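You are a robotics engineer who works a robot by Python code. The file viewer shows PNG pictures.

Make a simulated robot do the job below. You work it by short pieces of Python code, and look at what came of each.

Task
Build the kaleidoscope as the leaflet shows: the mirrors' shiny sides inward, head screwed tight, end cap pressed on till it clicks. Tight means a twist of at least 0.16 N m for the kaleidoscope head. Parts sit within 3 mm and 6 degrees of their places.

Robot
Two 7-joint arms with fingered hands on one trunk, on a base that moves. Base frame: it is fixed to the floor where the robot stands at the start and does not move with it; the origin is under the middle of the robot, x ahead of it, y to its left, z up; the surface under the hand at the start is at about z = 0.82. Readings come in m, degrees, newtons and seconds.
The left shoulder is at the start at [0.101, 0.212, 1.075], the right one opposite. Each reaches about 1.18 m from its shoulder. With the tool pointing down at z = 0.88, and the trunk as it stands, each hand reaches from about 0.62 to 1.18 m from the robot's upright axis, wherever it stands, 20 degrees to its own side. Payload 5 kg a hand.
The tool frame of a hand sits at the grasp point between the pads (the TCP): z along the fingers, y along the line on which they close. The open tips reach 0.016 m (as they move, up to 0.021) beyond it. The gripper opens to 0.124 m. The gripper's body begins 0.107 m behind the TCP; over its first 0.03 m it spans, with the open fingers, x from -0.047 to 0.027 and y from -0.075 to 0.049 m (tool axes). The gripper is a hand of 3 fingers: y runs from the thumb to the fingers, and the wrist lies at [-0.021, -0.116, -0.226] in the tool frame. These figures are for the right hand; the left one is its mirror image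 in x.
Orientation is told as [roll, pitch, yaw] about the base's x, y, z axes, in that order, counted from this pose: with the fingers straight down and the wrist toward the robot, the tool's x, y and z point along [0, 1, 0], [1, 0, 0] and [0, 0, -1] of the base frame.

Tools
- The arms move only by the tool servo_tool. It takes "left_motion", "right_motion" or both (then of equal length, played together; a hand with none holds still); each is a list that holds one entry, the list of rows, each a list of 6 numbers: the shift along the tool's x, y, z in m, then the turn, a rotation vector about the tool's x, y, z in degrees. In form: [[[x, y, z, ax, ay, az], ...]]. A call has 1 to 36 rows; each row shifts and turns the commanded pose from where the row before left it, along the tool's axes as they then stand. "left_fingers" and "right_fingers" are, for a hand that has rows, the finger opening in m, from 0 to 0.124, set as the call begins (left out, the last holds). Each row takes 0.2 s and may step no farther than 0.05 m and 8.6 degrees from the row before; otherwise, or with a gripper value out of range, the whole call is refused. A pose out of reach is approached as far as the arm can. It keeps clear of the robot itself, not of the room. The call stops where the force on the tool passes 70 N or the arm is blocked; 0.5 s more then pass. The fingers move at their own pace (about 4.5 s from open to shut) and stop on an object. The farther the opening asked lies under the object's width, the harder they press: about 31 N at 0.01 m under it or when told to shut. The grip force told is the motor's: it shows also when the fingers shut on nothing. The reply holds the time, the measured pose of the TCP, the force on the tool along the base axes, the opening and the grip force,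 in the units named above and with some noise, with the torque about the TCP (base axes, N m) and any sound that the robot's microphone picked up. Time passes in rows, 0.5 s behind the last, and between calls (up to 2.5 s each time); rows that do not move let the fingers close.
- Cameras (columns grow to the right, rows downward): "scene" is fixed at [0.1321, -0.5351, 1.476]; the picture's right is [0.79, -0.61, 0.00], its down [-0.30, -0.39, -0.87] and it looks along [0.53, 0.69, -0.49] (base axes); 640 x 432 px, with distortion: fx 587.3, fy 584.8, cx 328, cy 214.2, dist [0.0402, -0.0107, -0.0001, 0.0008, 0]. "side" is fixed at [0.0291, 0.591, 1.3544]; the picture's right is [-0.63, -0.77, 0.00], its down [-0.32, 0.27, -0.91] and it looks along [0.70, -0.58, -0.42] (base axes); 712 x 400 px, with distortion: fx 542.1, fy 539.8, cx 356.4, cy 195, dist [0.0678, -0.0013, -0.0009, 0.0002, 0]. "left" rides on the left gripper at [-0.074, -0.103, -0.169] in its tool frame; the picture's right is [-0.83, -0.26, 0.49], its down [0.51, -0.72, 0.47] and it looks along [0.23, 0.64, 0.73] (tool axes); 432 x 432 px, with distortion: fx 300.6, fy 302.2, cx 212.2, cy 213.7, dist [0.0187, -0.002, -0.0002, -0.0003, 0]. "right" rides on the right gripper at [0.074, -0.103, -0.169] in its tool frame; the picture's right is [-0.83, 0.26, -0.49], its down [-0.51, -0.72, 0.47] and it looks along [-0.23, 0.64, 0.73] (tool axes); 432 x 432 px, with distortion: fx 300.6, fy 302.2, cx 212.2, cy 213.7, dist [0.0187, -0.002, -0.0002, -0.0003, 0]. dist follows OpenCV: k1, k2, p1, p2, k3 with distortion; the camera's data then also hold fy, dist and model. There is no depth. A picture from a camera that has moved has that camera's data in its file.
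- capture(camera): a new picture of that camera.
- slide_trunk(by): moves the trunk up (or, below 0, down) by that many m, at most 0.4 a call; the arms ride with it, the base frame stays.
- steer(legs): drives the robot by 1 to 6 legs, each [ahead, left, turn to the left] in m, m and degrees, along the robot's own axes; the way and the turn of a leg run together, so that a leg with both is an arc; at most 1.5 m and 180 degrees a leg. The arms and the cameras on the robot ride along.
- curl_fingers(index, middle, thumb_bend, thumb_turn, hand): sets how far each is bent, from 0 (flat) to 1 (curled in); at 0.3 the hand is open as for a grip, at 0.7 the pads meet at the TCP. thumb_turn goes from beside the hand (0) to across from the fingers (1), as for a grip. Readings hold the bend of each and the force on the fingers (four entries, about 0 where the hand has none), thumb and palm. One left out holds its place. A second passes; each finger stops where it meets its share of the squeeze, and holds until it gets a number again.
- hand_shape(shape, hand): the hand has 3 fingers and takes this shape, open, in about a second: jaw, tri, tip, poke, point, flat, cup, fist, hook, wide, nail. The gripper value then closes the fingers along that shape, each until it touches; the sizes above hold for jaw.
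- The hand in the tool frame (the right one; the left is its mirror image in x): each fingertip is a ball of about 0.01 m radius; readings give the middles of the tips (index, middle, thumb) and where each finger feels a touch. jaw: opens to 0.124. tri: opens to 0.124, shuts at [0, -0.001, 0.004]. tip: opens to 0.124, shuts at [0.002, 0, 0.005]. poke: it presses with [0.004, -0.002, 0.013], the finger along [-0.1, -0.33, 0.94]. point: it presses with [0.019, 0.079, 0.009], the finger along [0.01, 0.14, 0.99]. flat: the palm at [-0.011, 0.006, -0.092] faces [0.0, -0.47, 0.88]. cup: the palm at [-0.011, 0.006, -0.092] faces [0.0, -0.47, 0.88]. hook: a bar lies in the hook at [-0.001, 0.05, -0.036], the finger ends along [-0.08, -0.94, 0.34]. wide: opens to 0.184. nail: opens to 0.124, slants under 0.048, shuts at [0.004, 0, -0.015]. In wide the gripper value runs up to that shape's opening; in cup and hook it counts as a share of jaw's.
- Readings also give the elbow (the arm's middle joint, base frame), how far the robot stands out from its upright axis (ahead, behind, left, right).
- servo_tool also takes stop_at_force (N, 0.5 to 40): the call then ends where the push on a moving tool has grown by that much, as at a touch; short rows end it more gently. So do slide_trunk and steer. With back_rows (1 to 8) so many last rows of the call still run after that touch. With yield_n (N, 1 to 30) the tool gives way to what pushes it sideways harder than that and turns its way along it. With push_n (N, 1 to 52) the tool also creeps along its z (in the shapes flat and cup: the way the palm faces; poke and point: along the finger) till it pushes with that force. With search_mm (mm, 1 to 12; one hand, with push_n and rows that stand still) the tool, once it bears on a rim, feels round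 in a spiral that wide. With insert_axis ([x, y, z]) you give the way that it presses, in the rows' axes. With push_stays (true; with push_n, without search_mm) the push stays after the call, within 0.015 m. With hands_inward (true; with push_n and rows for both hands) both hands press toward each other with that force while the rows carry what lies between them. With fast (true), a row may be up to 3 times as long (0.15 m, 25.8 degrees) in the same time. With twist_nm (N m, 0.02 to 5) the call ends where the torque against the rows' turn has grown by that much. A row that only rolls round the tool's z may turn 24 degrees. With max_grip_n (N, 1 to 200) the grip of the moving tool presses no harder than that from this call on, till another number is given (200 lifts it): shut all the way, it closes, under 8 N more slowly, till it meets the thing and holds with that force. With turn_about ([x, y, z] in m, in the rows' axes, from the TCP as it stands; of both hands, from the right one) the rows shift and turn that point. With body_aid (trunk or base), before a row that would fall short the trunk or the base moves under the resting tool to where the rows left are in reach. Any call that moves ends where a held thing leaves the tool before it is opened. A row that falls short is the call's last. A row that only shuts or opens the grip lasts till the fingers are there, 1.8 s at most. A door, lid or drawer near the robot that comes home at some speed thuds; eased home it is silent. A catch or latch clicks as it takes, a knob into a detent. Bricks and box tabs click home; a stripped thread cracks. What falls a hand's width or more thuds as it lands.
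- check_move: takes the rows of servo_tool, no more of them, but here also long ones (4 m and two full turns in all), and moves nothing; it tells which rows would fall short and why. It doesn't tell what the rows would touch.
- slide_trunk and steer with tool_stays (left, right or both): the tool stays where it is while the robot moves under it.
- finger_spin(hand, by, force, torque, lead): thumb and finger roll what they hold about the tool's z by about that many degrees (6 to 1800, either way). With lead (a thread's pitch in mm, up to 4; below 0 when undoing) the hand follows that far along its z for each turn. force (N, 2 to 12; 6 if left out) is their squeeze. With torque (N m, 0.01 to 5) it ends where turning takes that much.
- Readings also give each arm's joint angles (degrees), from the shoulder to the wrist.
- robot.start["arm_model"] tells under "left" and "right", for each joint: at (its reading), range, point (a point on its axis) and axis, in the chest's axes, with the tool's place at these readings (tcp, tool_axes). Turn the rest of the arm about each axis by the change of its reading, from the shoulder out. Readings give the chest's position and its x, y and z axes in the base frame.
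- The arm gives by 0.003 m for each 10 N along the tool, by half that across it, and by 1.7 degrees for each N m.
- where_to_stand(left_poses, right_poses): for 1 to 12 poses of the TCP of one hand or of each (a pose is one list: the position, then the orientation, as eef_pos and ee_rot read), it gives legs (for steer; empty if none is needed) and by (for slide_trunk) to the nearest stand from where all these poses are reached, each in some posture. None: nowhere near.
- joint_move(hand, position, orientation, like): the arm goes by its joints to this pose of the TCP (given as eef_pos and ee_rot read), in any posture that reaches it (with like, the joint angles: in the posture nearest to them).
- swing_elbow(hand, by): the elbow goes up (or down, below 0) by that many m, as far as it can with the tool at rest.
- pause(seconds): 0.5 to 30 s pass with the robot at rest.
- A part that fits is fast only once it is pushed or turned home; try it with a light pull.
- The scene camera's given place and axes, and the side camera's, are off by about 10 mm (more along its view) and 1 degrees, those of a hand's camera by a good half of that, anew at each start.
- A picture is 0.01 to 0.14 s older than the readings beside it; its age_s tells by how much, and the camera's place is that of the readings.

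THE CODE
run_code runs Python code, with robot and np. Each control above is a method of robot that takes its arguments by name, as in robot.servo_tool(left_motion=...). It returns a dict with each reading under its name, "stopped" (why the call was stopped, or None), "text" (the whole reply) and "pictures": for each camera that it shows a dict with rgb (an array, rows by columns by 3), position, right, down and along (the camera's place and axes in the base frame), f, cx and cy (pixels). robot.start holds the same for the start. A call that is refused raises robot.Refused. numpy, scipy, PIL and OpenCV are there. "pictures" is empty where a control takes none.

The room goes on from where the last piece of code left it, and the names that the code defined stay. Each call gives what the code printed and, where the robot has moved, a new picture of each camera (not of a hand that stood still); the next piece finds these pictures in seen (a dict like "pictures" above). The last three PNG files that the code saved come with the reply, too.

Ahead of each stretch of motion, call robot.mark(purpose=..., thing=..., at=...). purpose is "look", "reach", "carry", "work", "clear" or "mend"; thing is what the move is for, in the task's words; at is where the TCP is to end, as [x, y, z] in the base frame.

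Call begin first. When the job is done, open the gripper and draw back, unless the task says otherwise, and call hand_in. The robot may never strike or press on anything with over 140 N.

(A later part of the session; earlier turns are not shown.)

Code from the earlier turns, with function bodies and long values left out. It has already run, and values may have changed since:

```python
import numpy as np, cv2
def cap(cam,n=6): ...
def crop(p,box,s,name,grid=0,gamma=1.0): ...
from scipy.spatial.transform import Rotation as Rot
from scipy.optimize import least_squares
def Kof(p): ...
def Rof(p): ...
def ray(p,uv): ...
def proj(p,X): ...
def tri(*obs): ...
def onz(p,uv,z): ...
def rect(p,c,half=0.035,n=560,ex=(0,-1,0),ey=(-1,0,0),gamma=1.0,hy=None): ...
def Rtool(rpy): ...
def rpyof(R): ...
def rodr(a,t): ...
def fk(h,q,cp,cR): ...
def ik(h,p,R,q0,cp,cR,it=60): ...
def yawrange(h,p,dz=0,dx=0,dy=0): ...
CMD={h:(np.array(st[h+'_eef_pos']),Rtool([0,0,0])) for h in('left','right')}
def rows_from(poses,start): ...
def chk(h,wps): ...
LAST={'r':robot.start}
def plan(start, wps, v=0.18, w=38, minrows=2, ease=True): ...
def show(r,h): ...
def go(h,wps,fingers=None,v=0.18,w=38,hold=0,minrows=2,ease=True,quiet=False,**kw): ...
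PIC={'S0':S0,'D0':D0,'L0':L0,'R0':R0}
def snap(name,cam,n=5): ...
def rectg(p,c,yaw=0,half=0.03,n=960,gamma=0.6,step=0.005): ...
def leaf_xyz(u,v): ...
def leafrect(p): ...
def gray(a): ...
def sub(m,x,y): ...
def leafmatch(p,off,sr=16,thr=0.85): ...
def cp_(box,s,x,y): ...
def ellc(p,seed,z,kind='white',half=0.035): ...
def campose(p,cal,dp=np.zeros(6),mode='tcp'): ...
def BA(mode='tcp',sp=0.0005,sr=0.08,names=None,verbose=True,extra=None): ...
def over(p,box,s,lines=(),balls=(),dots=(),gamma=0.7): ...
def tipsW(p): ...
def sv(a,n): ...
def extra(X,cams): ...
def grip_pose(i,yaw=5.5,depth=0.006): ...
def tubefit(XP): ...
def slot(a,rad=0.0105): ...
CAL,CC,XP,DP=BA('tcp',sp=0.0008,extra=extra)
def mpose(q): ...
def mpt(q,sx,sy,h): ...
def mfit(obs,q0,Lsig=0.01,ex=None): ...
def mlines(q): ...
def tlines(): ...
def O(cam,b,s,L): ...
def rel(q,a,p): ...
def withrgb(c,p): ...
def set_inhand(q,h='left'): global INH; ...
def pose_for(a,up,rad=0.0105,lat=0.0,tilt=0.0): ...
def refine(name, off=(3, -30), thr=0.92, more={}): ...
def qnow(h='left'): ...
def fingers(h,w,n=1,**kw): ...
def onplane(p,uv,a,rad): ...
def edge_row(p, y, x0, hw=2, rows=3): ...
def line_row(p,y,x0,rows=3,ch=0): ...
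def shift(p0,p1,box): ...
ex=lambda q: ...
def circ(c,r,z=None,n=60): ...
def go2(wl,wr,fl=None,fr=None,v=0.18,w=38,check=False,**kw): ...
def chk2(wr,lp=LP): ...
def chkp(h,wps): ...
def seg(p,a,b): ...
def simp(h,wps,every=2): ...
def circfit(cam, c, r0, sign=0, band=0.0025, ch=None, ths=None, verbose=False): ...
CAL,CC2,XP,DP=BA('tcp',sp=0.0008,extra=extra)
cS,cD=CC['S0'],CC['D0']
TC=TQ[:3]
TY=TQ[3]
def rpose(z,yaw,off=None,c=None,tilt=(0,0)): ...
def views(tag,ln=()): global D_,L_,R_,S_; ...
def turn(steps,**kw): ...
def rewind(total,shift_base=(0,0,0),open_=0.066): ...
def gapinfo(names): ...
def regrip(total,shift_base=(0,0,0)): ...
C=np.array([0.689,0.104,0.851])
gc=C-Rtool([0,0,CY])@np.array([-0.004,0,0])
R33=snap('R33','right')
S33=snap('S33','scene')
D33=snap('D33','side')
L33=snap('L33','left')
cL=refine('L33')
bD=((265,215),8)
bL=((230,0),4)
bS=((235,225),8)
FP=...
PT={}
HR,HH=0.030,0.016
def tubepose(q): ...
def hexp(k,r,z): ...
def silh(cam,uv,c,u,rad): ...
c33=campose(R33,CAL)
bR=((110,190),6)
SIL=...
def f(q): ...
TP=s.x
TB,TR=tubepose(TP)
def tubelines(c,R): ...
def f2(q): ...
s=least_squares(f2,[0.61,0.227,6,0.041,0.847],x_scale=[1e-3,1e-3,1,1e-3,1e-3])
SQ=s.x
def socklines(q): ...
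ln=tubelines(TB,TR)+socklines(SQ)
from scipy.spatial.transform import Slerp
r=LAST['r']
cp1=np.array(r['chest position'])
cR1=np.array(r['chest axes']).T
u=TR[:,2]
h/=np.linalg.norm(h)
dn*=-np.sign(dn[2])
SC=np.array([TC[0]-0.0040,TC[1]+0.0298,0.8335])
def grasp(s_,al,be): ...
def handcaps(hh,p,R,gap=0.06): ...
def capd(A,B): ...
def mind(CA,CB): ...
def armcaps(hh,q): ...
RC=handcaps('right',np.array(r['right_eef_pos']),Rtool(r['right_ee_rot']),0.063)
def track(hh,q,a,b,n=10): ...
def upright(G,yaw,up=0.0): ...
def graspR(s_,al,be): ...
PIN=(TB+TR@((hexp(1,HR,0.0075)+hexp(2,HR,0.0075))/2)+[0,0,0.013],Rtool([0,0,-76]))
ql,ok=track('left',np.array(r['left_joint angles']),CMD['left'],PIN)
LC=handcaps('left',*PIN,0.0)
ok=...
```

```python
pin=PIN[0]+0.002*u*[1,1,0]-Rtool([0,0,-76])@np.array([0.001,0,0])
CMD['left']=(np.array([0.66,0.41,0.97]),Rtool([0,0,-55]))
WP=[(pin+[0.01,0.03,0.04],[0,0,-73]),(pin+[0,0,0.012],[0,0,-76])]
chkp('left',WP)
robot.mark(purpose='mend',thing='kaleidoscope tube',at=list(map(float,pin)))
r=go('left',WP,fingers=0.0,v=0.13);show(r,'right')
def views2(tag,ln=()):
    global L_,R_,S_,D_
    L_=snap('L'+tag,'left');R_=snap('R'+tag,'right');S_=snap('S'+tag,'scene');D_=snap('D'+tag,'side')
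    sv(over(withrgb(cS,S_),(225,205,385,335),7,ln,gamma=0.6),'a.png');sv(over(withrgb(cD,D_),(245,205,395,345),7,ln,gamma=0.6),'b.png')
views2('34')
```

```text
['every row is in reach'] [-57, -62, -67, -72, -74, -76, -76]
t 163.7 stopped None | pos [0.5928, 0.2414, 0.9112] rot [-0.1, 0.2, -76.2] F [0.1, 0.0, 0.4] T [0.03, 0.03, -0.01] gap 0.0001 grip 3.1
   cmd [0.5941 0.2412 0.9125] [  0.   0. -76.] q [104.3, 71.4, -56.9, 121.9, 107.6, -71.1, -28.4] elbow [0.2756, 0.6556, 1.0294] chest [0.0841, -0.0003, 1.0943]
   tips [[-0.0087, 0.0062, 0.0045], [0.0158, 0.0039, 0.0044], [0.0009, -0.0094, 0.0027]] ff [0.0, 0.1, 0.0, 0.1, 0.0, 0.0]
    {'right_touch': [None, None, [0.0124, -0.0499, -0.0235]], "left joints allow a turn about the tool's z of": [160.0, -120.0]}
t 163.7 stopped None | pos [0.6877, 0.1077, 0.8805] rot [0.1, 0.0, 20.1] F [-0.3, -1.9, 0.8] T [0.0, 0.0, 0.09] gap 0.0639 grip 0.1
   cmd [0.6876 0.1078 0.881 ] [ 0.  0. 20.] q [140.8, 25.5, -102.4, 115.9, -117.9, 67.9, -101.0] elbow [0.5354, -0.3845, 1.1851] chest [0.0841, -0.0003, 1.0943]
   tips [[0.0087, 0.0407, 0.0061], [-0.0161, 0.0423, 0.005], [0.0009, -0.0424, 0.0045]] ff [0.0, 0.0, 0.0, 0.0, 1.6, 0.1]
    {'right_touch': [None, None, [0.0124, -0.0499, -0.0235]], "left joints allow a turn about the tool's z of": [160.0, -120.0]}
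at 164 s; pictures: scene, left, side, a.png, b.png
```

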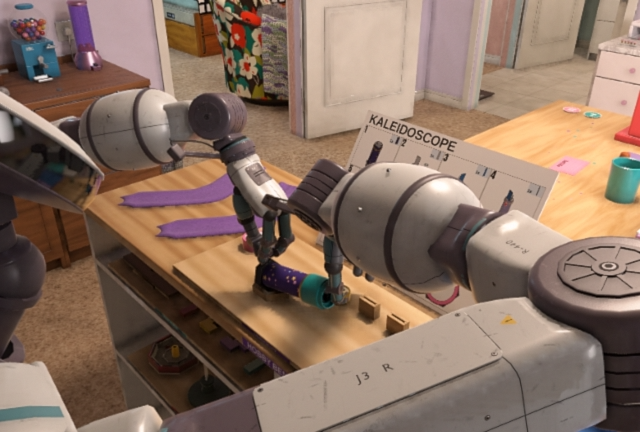

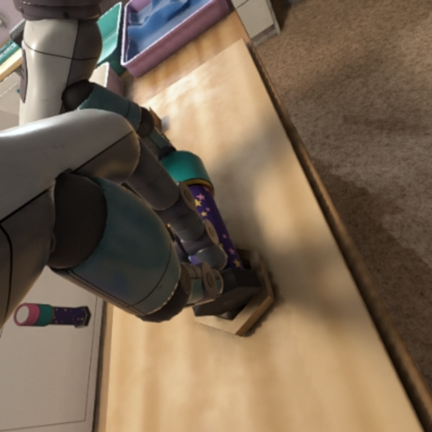

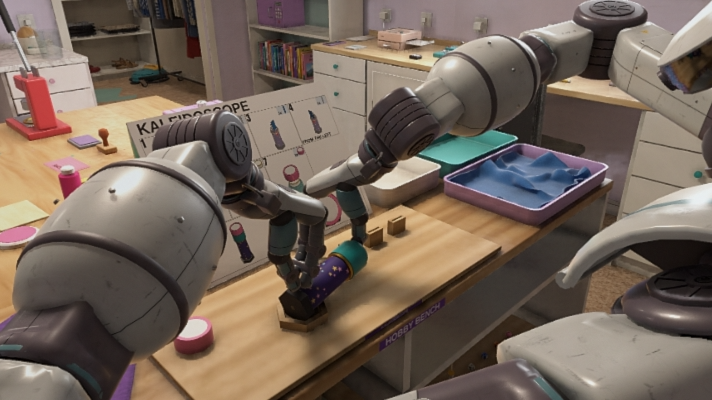

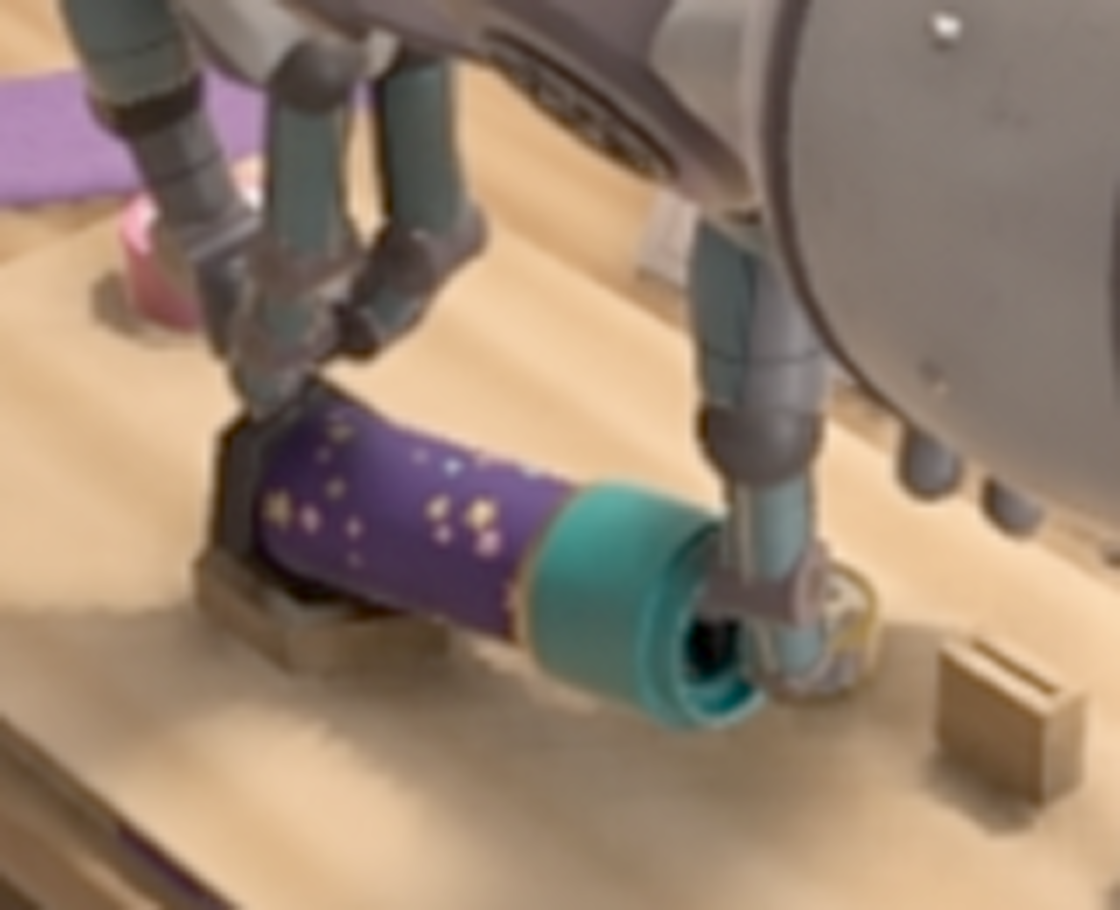

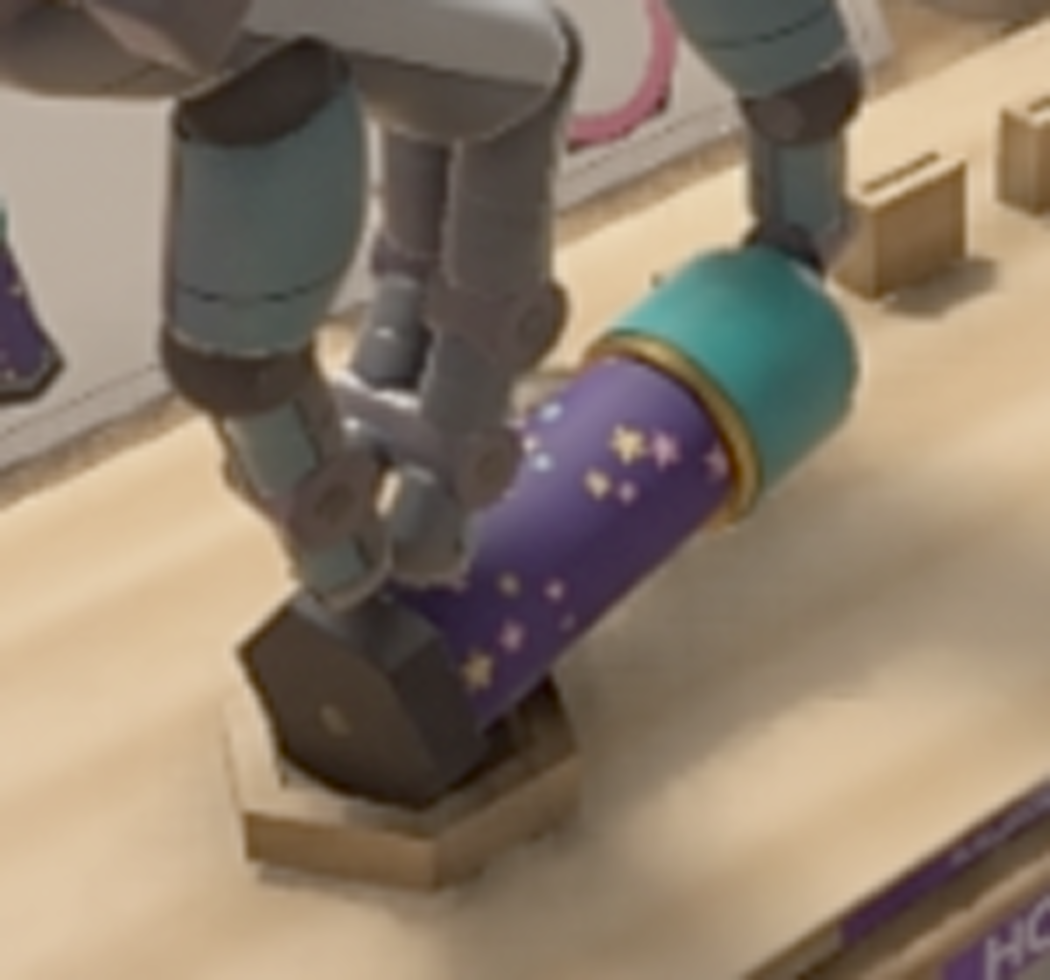

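```python
print('socket shift px',shift(D33,D_,(277,318,330,335)))
r=go('left',[(pin+[0.0005,0.002,0.004],[0,0,-76]),(pin+[0.0005,0.002,-0.008],[0,0,-76])],v=0.012,stop_at_force=2.5)
r=robot.servo_tool(left_motion=[[[0.]*6]*3],push_n=4,push_stays=True);LAST['r']=r;CMD['left']=(np.array(r['left_eef_pos']),Rtool(r['left_ee_rot']));show(r,'left');show(r,'right')
views2('35')
```

```text
socket shift px (array([0.948, 0.17 ]), 0.879)
t 165.5 stopped stopped in row 6 (left hand): the force on the tool changed by as much as was asked; the commanded pose now lies on the row's line, as far along as the tool got | pos [0.5919, 0.2435, 0.904] rot [0.0, 0.1, -76.2] F [-0.1, -0.2, 0.8] T [0.01, 0.0, -0.01] gap 0.0001 grip 3.1
   cmd [0.5919 0.2435 0.904 ] [  0.    0.1 -76.2] q [103.4, 71.7, -56.9, 121.9, 107.2, -70.5, -29.0] elbow [0.2734, 0.6557, 1.0267] chest [0.084, -0.0003, 1.0943]
   tips [[-0.0087, 0.0062, 0.0045], [0.0158, 0.0039, 0.0044], [0.0001, -0.0077, 0.0025]] ff [0.1, 0.9, 0.1, 0.0, 0.0, 0.0]
    {'left_touch': [None, [0.0143, -0.0004, 0.0121], None], 'right_touch': [None, None, [0.0121, -0.0481, -0.0239]], "left joints allow a turn about the tool's z of": [160.0, -120.0], 'stopped in row 6 (left hand)': "the force on the tool changed by as much as was asked; the commanded pose now lies on the row's line, as far along as the tool got"}
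t 166.3 stopped None | pos [0.5934, 0.2441, 0.902] rot [0.0, 0.1, -76.2] F [0.4, 0.4, 3.3] T [0.0, -0.07, -0.03] gap 0.0001 grip 2.4
   cmd [0.5934 0.2441 0.902 ] [  0.    0.1 -76.2] q [103.2, 71.8, -56.9, 122.0, 107.2, -70.3, -29.1] elbow [0.27, 0.6548, 1.03] chest [0.0839, -0.0003, 1.0943]
   tips [[-0.0078, 0.0061, 0.0049], [0.0158, 0.0039, 0.0044], [0.0013, -0.009, 0.0029]] ff [0.0, 3.3, 0.0, 0.1, 0.0, 0.0]
    {'left_mean force': [0.58, 0.37, 2.34], 'left_still pressing with': 4, 'left_touch': [None, [0.0169, -0.0009, 0.013], None], 'right_mean force': [0.4, -1.41, 0.55], 'right_touch': [None, None, [0.0113, -0.0503, -0.0245]], "left joints allow a turn about the tool's z of": [160.0, -120.0]}
t 166.3 stopped None | pos [0.6875, 0.1077, 0.8806] rot [0.1, 0.0, 20.1] F [1.4, -0.5, 0.7] T [0.05, 0.03, 0.06] gap 0.0639 grip 0.1
   cmd [0.6876 0.1078 0.881 ] [ 0.  0. 20.] q [140.8, 25.5, -102.4, 115.9, -117.9, 67.9, -101.0] elbow [0.5354, -0.3845, 1.1851] chest [0.0839, -0.0003, 1.0943]
   tips [[0.0087, 0.0407, 0.0061], [-0.0161, 0.0423, 0.005], [-0.0004, -0.0433, 0.0026]] ff [0.1, 0.1, 0.0, 0.0, 0.8, 0.0]
    {'left_mean force': [0.58, 0.37, 2.34], 'left_still pressing with': 4, 'left_touch': [None, [0.0169, -0.0009, 0.013], None], 'right_mean force': [0.4, -1.41, 0.55], 'right_touch': [None, None, [0.0113, -0.0503, -0.0245]], "left joints allow a turn about the tool's z of": [160.0, -120.0]}
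at 166 s; pictures: scene, left, side, a.png, b.png
```

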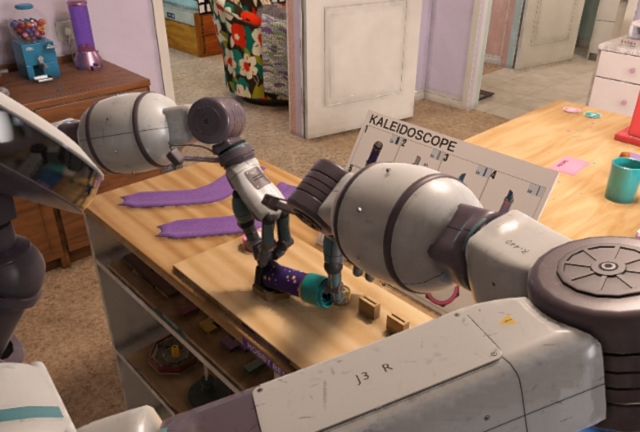

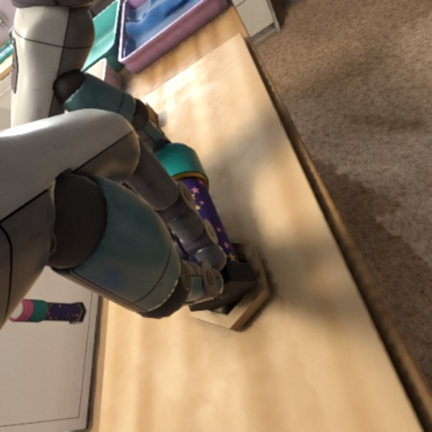

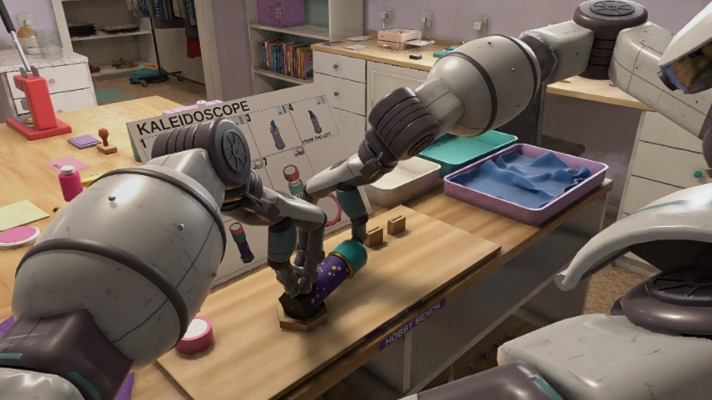

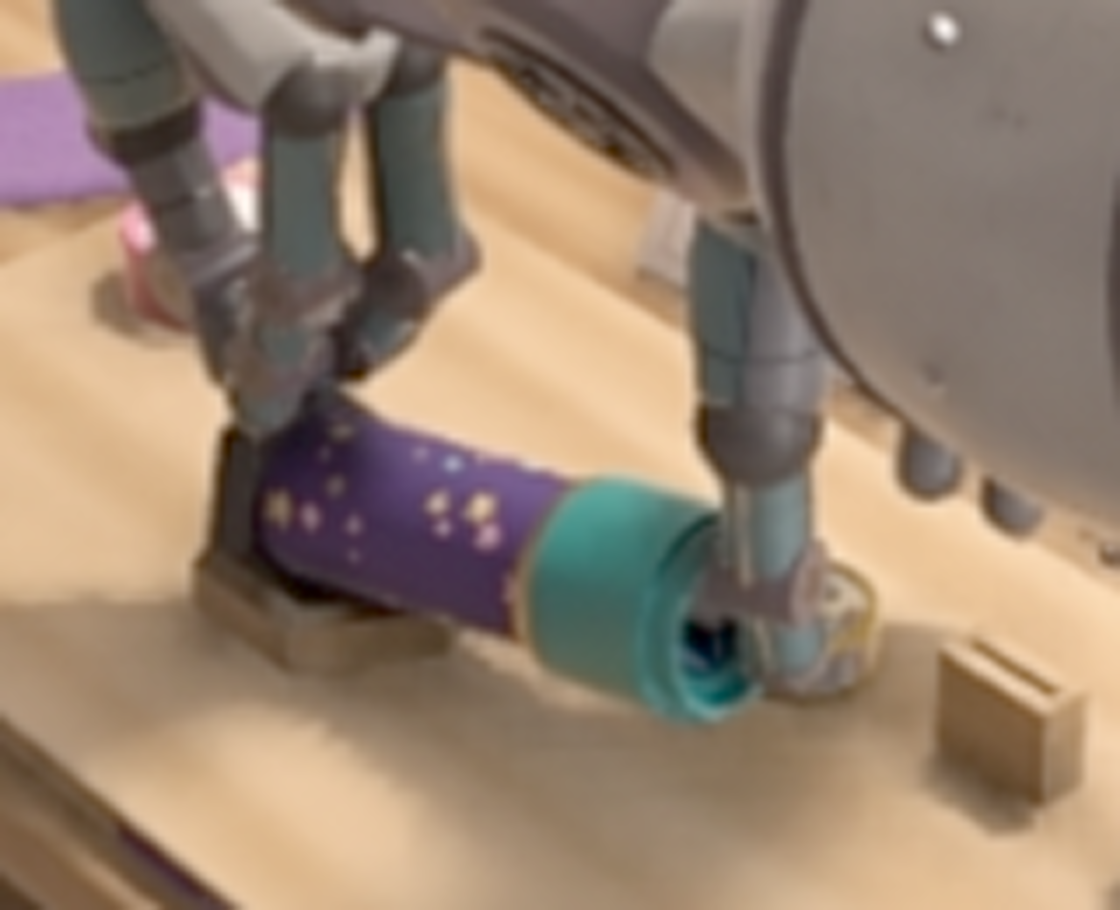

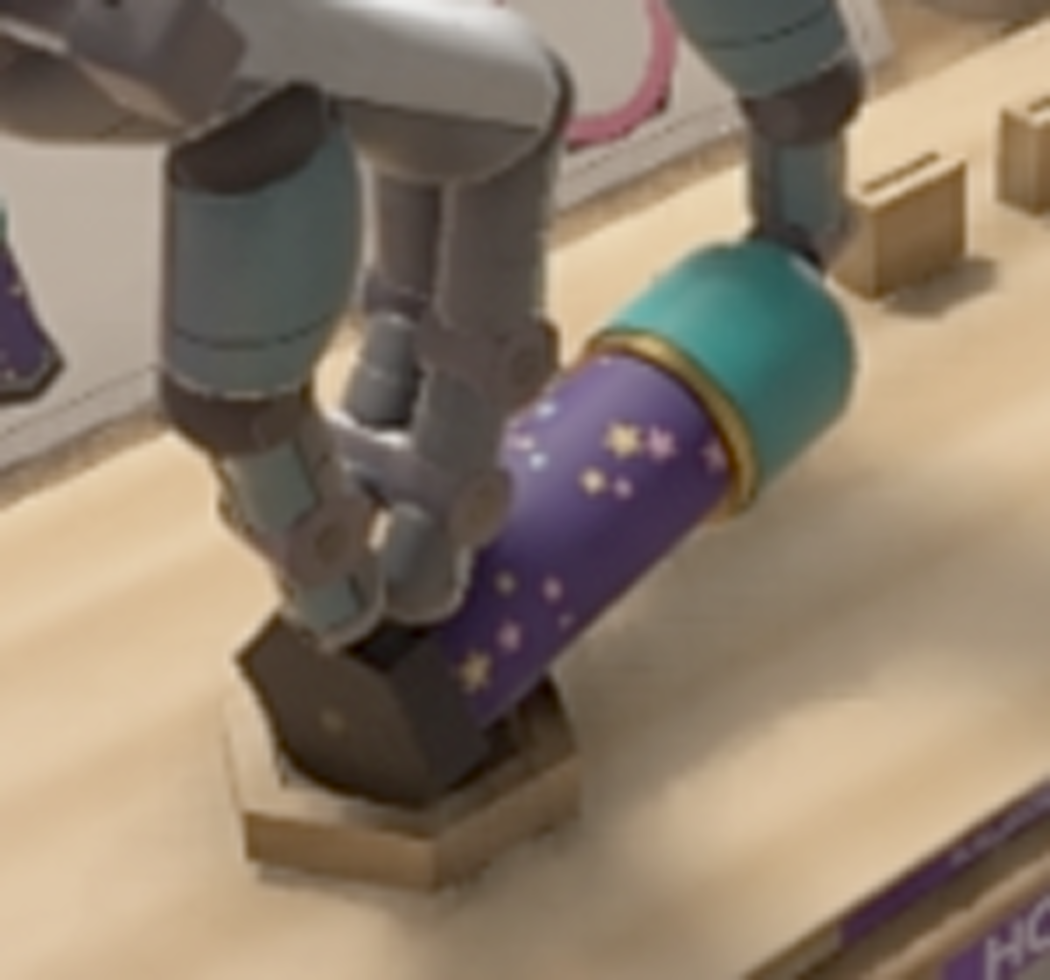

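```python
def cylpts(c,R,rad,z0,z1,fill=True):
    th=np.linspace(0,2*np.pi,36,endpoint=False);o=[np.c_[rad*np.cos(th),rad*np.sin(th),z+0*th] for z in np.linspace(z0,z1,max(2,int((z1-z0)/0.005)))]
    if fill:o+=[np.c_[k*rad*np.cos(th),k*rad*np.sin(th),z1+0*th] for k in(0.2,0.5,0.75)]
    return c+np.vstack(o)@R.T
def tubepts(c,R): return np.vstack([cylpts(c,R,0.03,0,0.015),cylpts(c,R,0.022,0.015,0.11),cylpts(c,R,0.0267,0.11,0.150),cylpts(c,R,0.0235,0.15,0.157)])
BS=np.array([-0.004,0.030,0]);I3=np.eye(3);Rb=Rot.from_euler('z',5.7,degrees=True).as_matrix()
def boxpts(c): 
    g=np.stack(np.meshgrid(np.linspace(-.009,.009,4),np.linspace(-.018,.018,8),[0.85,0.865]),-1).reshape(-1,3);return g@Rb.T+[c[0],c[1],0]
OB={'cell':cylpts(C*[1,1,0]+BS,I3,0.02,0.833,0.851),'cap':cylpts(XP['cap']*[1,1,0]+BS,I3,0.0267,0.833,0.857),'holders':np.vstack([boxpts((XP['m%dL'%i]+XP['m%dR'%i])/2+BS) for i in(1,2,3)]),'tube':tubepts(TB,TR)}
def ptd(P_,a,b,rr):
    t=np.clip((P_-a)@(b-a)/((b-a)@(b-a)),0,1);return np.linalg.norm(P_-a-t[:,None]*(b-a),axis=1).min()-rr
def sweep(hh,wps,gap,v=0.12,w=38,obs=None,other=None,start=None,verbose=True):
    obs=obs or OB;out=[]
    for p,R in plan(start or CMD[hh],wps,v/2,w/2):
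        hc=handcaps(hh,p,R,gap);m=min((round(float(ptd(P_,*c)),3),k,n) for k,c in hc.items() for n,P_ in obs.items())
        if other:m=min(m,mind(hc,other))
        out.append(m)
    if verbose:print(out[::2],'\nMIN',min(out))
    return out
# check of the model against the mishap
old=sweep('right',[([0.6176,0.1974,1.0133],[0,0,-76]),([0.668,0.13,0.995],[0,0,-20]),(gc+[0,0,0.03],[0,0,20])],0.063,obs={'tube':tubepts(np.r_[TC[:2],0.8335],I3)},start=(np.array([0.6176,0.1974,0.9713]),Rtool([0,0,-81])))
G=graspR(0.132,28,5);PG=graspR(0.182,28,5);eG=rpyof(G[1]);print(G[0],eG,PG[0])
p=CMD['right'][0]
WP=[(p+[0.002,-0.018,0.008],[0,0,20]),([0.665,0.070,0.903],[25,-2,17]),(PG[0]+[0,0,0.004],eG)]
LCp=handcaps('left',*CMD['left'],0.0)
sweep('right',WP,0.072,other=LCp);sweep('right',[(G[0],eG)],0.072,start=(PG[0]+[0,0,0.004],PG[1]),other=LCp);chkp('right',WP+[(G[0],eG)])
```

```text
[(0.001, 'thumb', 'tube'), (0.007, 'thumb', 'tube'), (0.011, 'thumb', 'tube'), (0.007, 'thumb', 'tube'), (0.003, 'thumb', 'tube'), (0.001, 'thumb', 'tube'), (-0.002, 'thumb', 'tube'), (-0.005, 'thumb', 'tube'), (0.006, 'thumb', 'tube'), (0.017, 'thumb', 'tube'), (0.026, 'thumb', 'tube'), (0.033, 'thumbbase', 'tube'), (0.036, 'thumbbase', 'tube'), (0.045, 'thumbbase', 'tube'), (0.052, 'thumbbase', 'tube')] 
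MIN (-0.005, 'thumb', 'tube')
[0.6296 0.1204 0.8877] [52.8462 -4.9366 14.2117] [0.641  0.0724 0.8957]
[(-0.003, 'thumb', 'tube'), (0.014, 'thumb', 'tube'), (0.021, 'thumb', 'tube'), (0.02, 'middle', 'holders'), (0.017, 'middle', 'holders'), (0.015, 'middle', 'holders'), (0.014, 'middle', 'holders'), (0.012, 'middle', 'holders'), (0.011, 'middle', 'holders')] 
MIN (-0.003, 'thumb', 'tube')
[(0.009, 'middle', 'holders'), (0.006, 'thumb', 'tube'), (0.005, 'thumb', 'tube')] 
MIN (0.005, 'thumb', 'tube')
['every row is in reach'] [19, 19, 19, 18, 17, 16, 15, 14, 14, 14, 14, 14, 14]
at 166 s; pictures: scene, side
```

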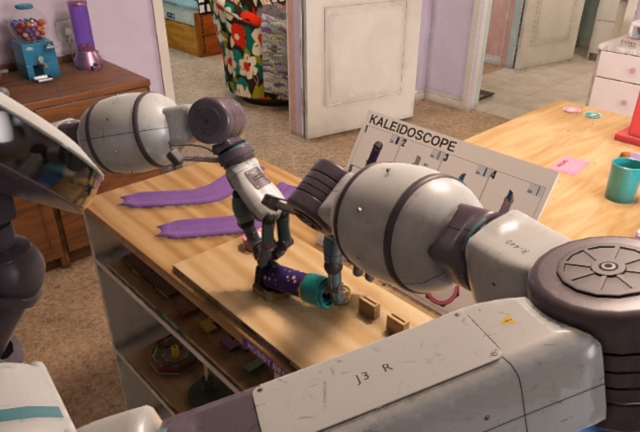

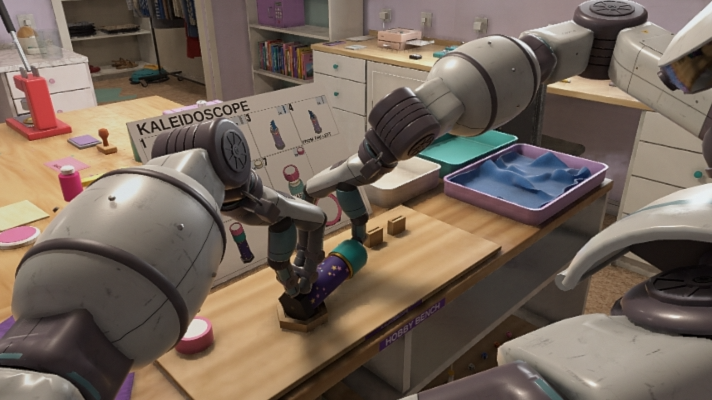

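```python
robot.mark(purpose='mend',thing='kaleidoscope tube',at=list(map(float,G[0])))
r=go('right',WP,fingers=0.074,v=0.06,w=30);show(r,'left')
views2('36',tubelines(TB,TR))
sv(over(campose(R_,CAL),(60,130,330,400),4,tubelines(TB,TR)),'c.png')
```

```text
t 169.2 stopped None | pos [0.639, 0.0702, 0.9004] rot [52.5, -5.2, 14.4] F [0.2, 0.3, -0.5] T [-0.01, 0.04, 0.0] gap 0.0723 grip 0.1
   cmd [0.641  0.0724 0.8997] [52.85 -4.94 14.21] q [117.1, 51.6, -89.5, 127.0, -131.4, 28.4, -82.1] elbow [0.4207, -0.5633, 1.0287] chest [0.0838, -0.0003, 1.0945]
   tips [[0.0083, 0.0462, 0.005], [-0.0159, 0.0463, 0.0047], [0.0002, -0.0481, 0.0027]] ff [0.1, 0.1, 0.1, 0.0, 0.0, 0.0]
    {'left_still pressing with': 4, 'left_touch': [None, [0.0185, -0.0019, 0.0119], None], "right joints allow a turn about the tool's z of": [360.0, -150.0]}
t 169.2 stopped None | pos [0.5926, 0.2429, 0.8997] rot [0.2, 0.0, -76.2] F [0.5, -0.3, 3.9] T [0.0, -0.05, 0.01] gap 0.0001 grip 3.2
   cmd [0.5934 0.2441 0.902 ] [  0.    0.1 -76.2] q [102.9, 71.9, -56.9, 122.1, 106.9, -70.0, -29.3] elbow [0.2724, 0.6564, 1.0242] chest [0.0838, -0.0003, 1.0945]
   tips [[-0.008, 0.0053, 0.0047], [0.0148, 0.003, 0.0031], [0.0013, -0.009, 0.0029]] ff [0.0, 3.1, 0.0, 0.0, 0.1, 0.0]
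    {'left_still pressing with': 4, 'left_touch': [None, [0.0185, -0.0019, 0.0119], None], "right joints allow a turn about the tool's z of": [360.0, -150.0]}
at 169 s; pictures: scene, right, side, a.png, b.png, c.png
```

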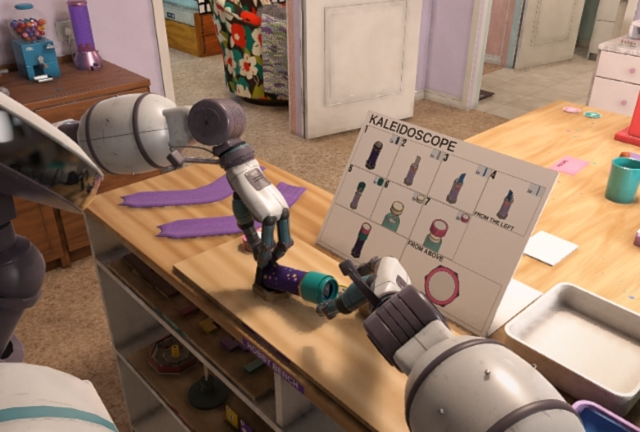

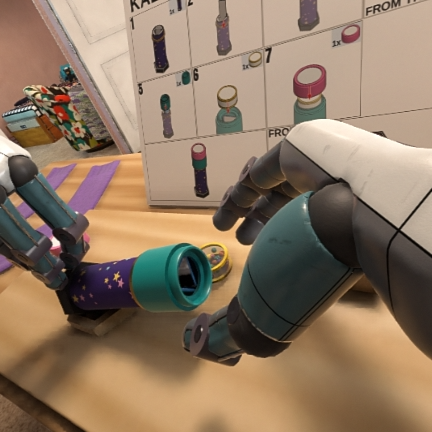

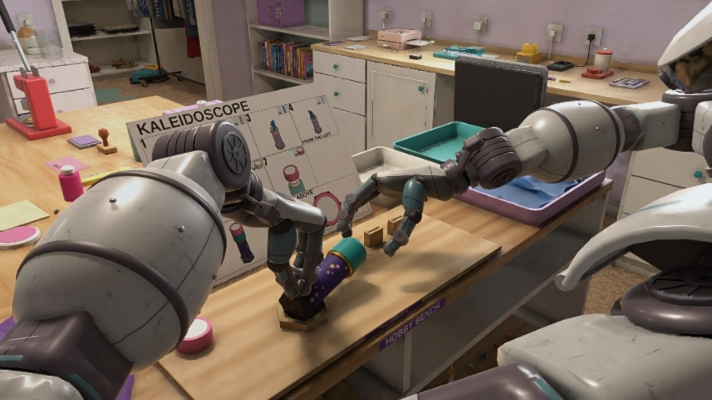

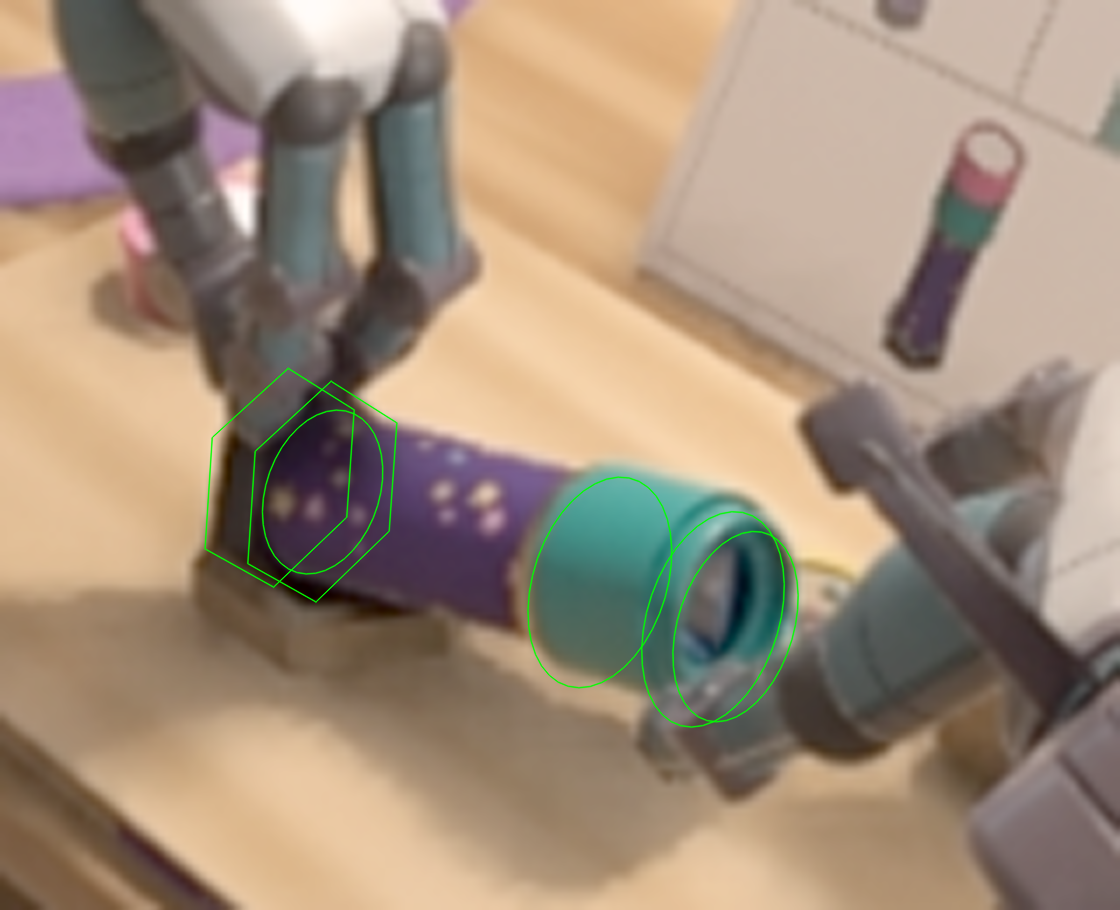

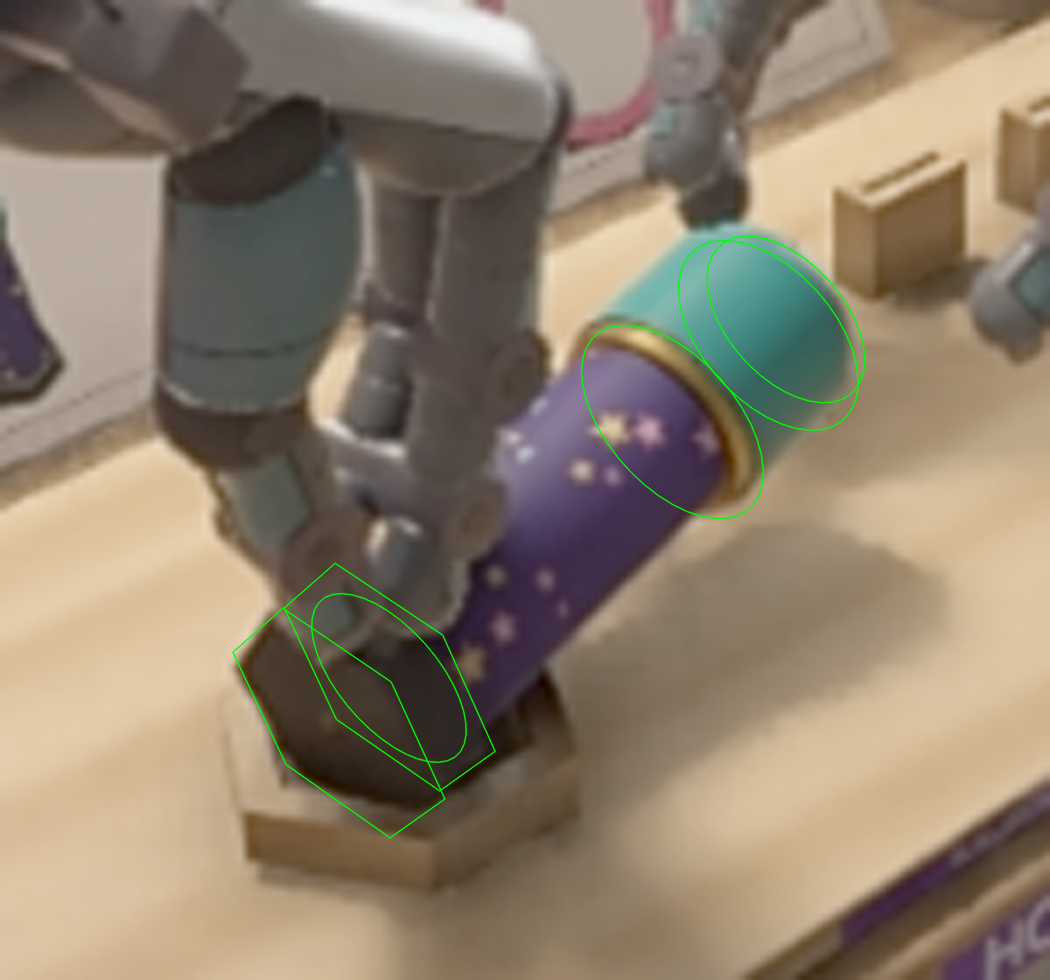

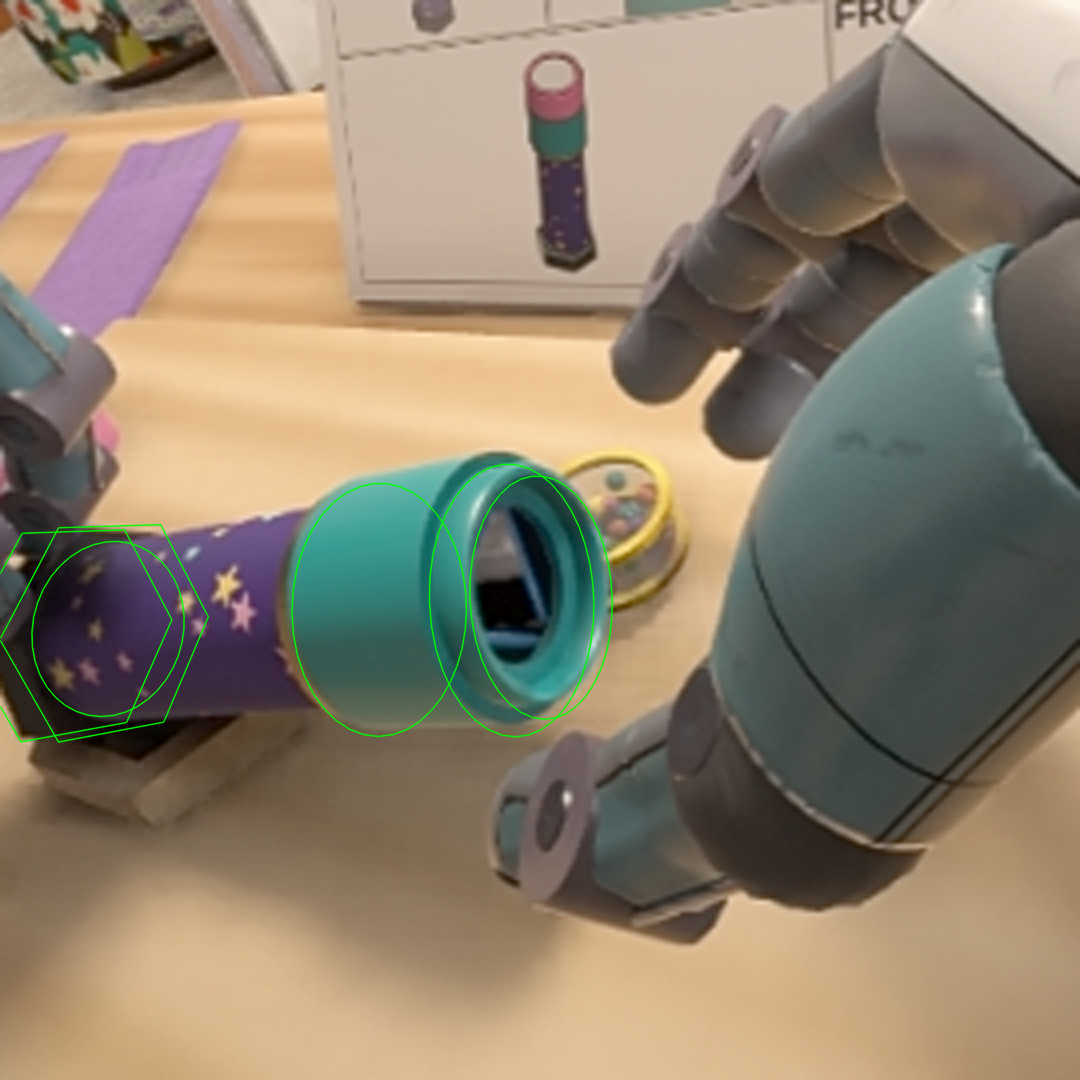

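```python
from scipy import ndimage
TB0=np.r_[TC[:2],0.8335];TR0=Rot.from_euler('z',TY,degrees=True).as_matrix();RT=0.0217
def unwrap(cam,img,c,R,nth=360,z0=0.018,z1=0.106,dz=0.0004):
    th=np.radians(np.arange(nth)*360/nth);zz=np.arange(z0,z1,dz);TH,Z=np.meshgrid(th,zz)
    Nn=np.stack([np.cos(TH),np.sin(TH),0*TH],-1).reshape(-1,3);X=c+(Nn*RT+np.c_[0*Z.ravel(),0*Z.ravel(),Z.ravel()])@R.T
    v=cam['position']-X;v/=np.linalg.norm(v,axis=1)[:,None];cs=((Nn@R.T)*v).sum(1).reshape(TH.shape)
    q=proj(cam,X).astype(np.float32).reshape(*TH.shape,2);return cv2.remap(img.astype(np.float32),q[...,0],q[...,1],cv2.INTER_CUBIC),cs
ST=[];ims=[]
for n in('L18','D0','S0','L8'):
    im,cs=unwrap(CC[n],PIC[n]['f32'],TB0,TR0);g=im[...,1];g=cv2.GaussianBlur(g,(0,0),2.5)-cv2.GaussianBlur(g,(0,0),9)
    mx=(g==ndimage.maximum_filter(g,11))&(g>12)&(cs>0.55);mx[:6]=0;mx[-8:]=0
    vis=np.ascontiguousarray((np.clip(im,0,255)*(cs>0.2)[...,None]).astype(np.uint8))
    for y,x in zip(*np.nonzero(mx)):
        ST.append((n,x,0.018+y*0.0004,float(g[y,x])));cv2.circle(vis,(int(x),int(y)),8,(0,255,0),1)
    ims.append(vis[::-1])
sv(cv2.resize(np.vstack([np.hstack(ims[:2]),np.hstack(ims[2:])]),None,fx=1.7,fy=1.7),'a.png')
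STARS=[]
for n,x,z,g in ST:
    X=np.array([RT*np.cos(np.radians(x)),RT*np.sin(np.radians(x)),z])
    for S in STARS:
        if np.linalg.norm(S[0]-X)<0.002:S.append(X);break
    else:STARS.append([X])
print([round(float(np.linalg.norm(S[0]-S[-1])*1e3),1) for S in STARS if len(S)>1]);STARS=np.array([np.mean(S,0) for S in STARS]);print(len(STARS))
def starobs(cam,img,c,R,rad_mm=3.0,thr=6):
    out=[];g0=img[...,1].astype(np.float32)
    for i,s_ in enumerate(STARS):
        X=c+R@s_;v=cam['position']-X;dist=np.linalg.norm(v);n_=R@(s_*[1,1,0])/RT
        if n_@v/dist<0.5:continue
        uv=proj(cam,X)[0];k=np.linalg.norm(proj(cam,X+0.001*R[:,2])[0]-uv)*0.5+np.linalg.norm(proj(cam,X+0.001*np.cross(R[:,2],n_))[0]-uv)*0.5
        if min(uv)<12 or uv[0]>img.shape[1]-12 or uv[1]>img.shape[0]-12:continue
        gx,gy=np.meshgrid(np.arange(-40,41)*0.25*k+uv[0],np.arange(-40,41)*0.25*k+uv[1]);pt=cv2.remap(g0,gx.astype(np.float32),gy.astype(np.float32),cv2.INTER_CUBIC)
        g=cv2.GaussianBlur(pt,(0,0),3.5)-cv2.GaussianBlur(pt,(0,0),12);m=int(rad_mm*4);sub_=g[40-m:41+m,40-m:41+m];y,x=np.unravel_index(sub_.argmax(),sub_.shape)
        if sub_.max()>thr and 0<x<2*m and 0<y<2*m:out.append((cam,i,np.array([gx[40-m+y,40-m+x],gy[40-m+y,40-m+x]])))
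    return out
def fittube(views_,c,R,sil=(),rads=(4.5,2.5,1.5),prior=(0.01,10)):
    c0,R0_=c,R
    for rad in rads:
        ob=sum([starobs(cam,p['f32'],c,R,rad) for cam,p in views_],[])
        def f(q):
            Rq=Rot.from_rotvec(q[3:]).as_matrix()@R0_;cq=c0+q[:3]
            return np.r_[np.concatenate([(proj(cam,cq+Rq@STARS[i])[0]-uv)/0.3 for cam,i,uv in ob]),[silh(cam,uv,cq,Rq[:,2],rr)/0.0004 for cam,uv,rr in sil],q[:3]/prior[0],q[3:]/np.radians(prior[1])]
        s=least_squares(f,np.r_[c-c0,Rot.from_matrix(R@R0_.T).as_rotvec()],x_scale=[1e-3]*3+[0.01]*3,loss='cauchy',f_scale=2 if rad>3 else 1);c=c0+s.x[:3];R=Rot.from_rotvec(s.x[3:]).as_matrix()@R0_
    print('n',len(ob),[sum(o[0] is cam for o in ob) for cam,p in views_],'inl',(np.abs(s.fun[:2*len(ob)])<2).mean().round(2),'d',(s.x[:3]*1e3).round(1),np.degrees(s.x[3:]).round(1),'sd',(np.sqrt(np.diag(np.linalg.inv(s.jac.T@s.jac)))*[1e3,1e3,1e3,57,57,57]).round(2))
    return c,R
c36=refine('R36',off=(3,-30))
hc_,e=tri((c36,cp_((60,130),4,532,582)),(cS,cp_((225,205),7,733,608)));print('head top',hc_,e,TB+0.157*TR[:,2])
c0=TB+[0,0,-0.002];u1=(hc_-c0)/np.linalg.norm(hc_-c0);R1=Rot.from_rotvec(np.cross(TR[:,2],u1)).as_matrix()@TR
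TB2,TR2=fittube([(cS,PIC['S36']),(cD,PIC['D36']),(c36,PIC['R36'])],c0,R1);print(TB2,TR2[:,2],TB2+0.157*TR2[:,2])
sv(over(c36,(60,220,230,350),7,tubelines(TB2,TR2),dots=[TB2+TR2@s for s in STARS if (TR2@(s*[1,1,0]))@(c36['position']-TB2)>0.002]),'c.png')
```

```text
[0.9, 1.6, 1.4, 0.9, 0.9]
20
R36 8 dp [0.15 1.04 0.67] [ 0.13 -0.    0.01] max res 1.6
head top [0.6348 0.0991 0.8909] [0.0005, 0.0005] [0.6351 0.0972 0.8861]
n 23 [8, 9, 6] inl 0.98 d [0.3 0.4 1.3] [-1.1  7.1 -0.9] sd [0.43 0.33 0.69 0.6  1.67 0.59]
[0.5994 0.2484 0.8605] [ 0.2383 -0.9519  0.1929] [0.6368 0.0989 0.8908]
at 169 s; pictures: a.png, c.png
```

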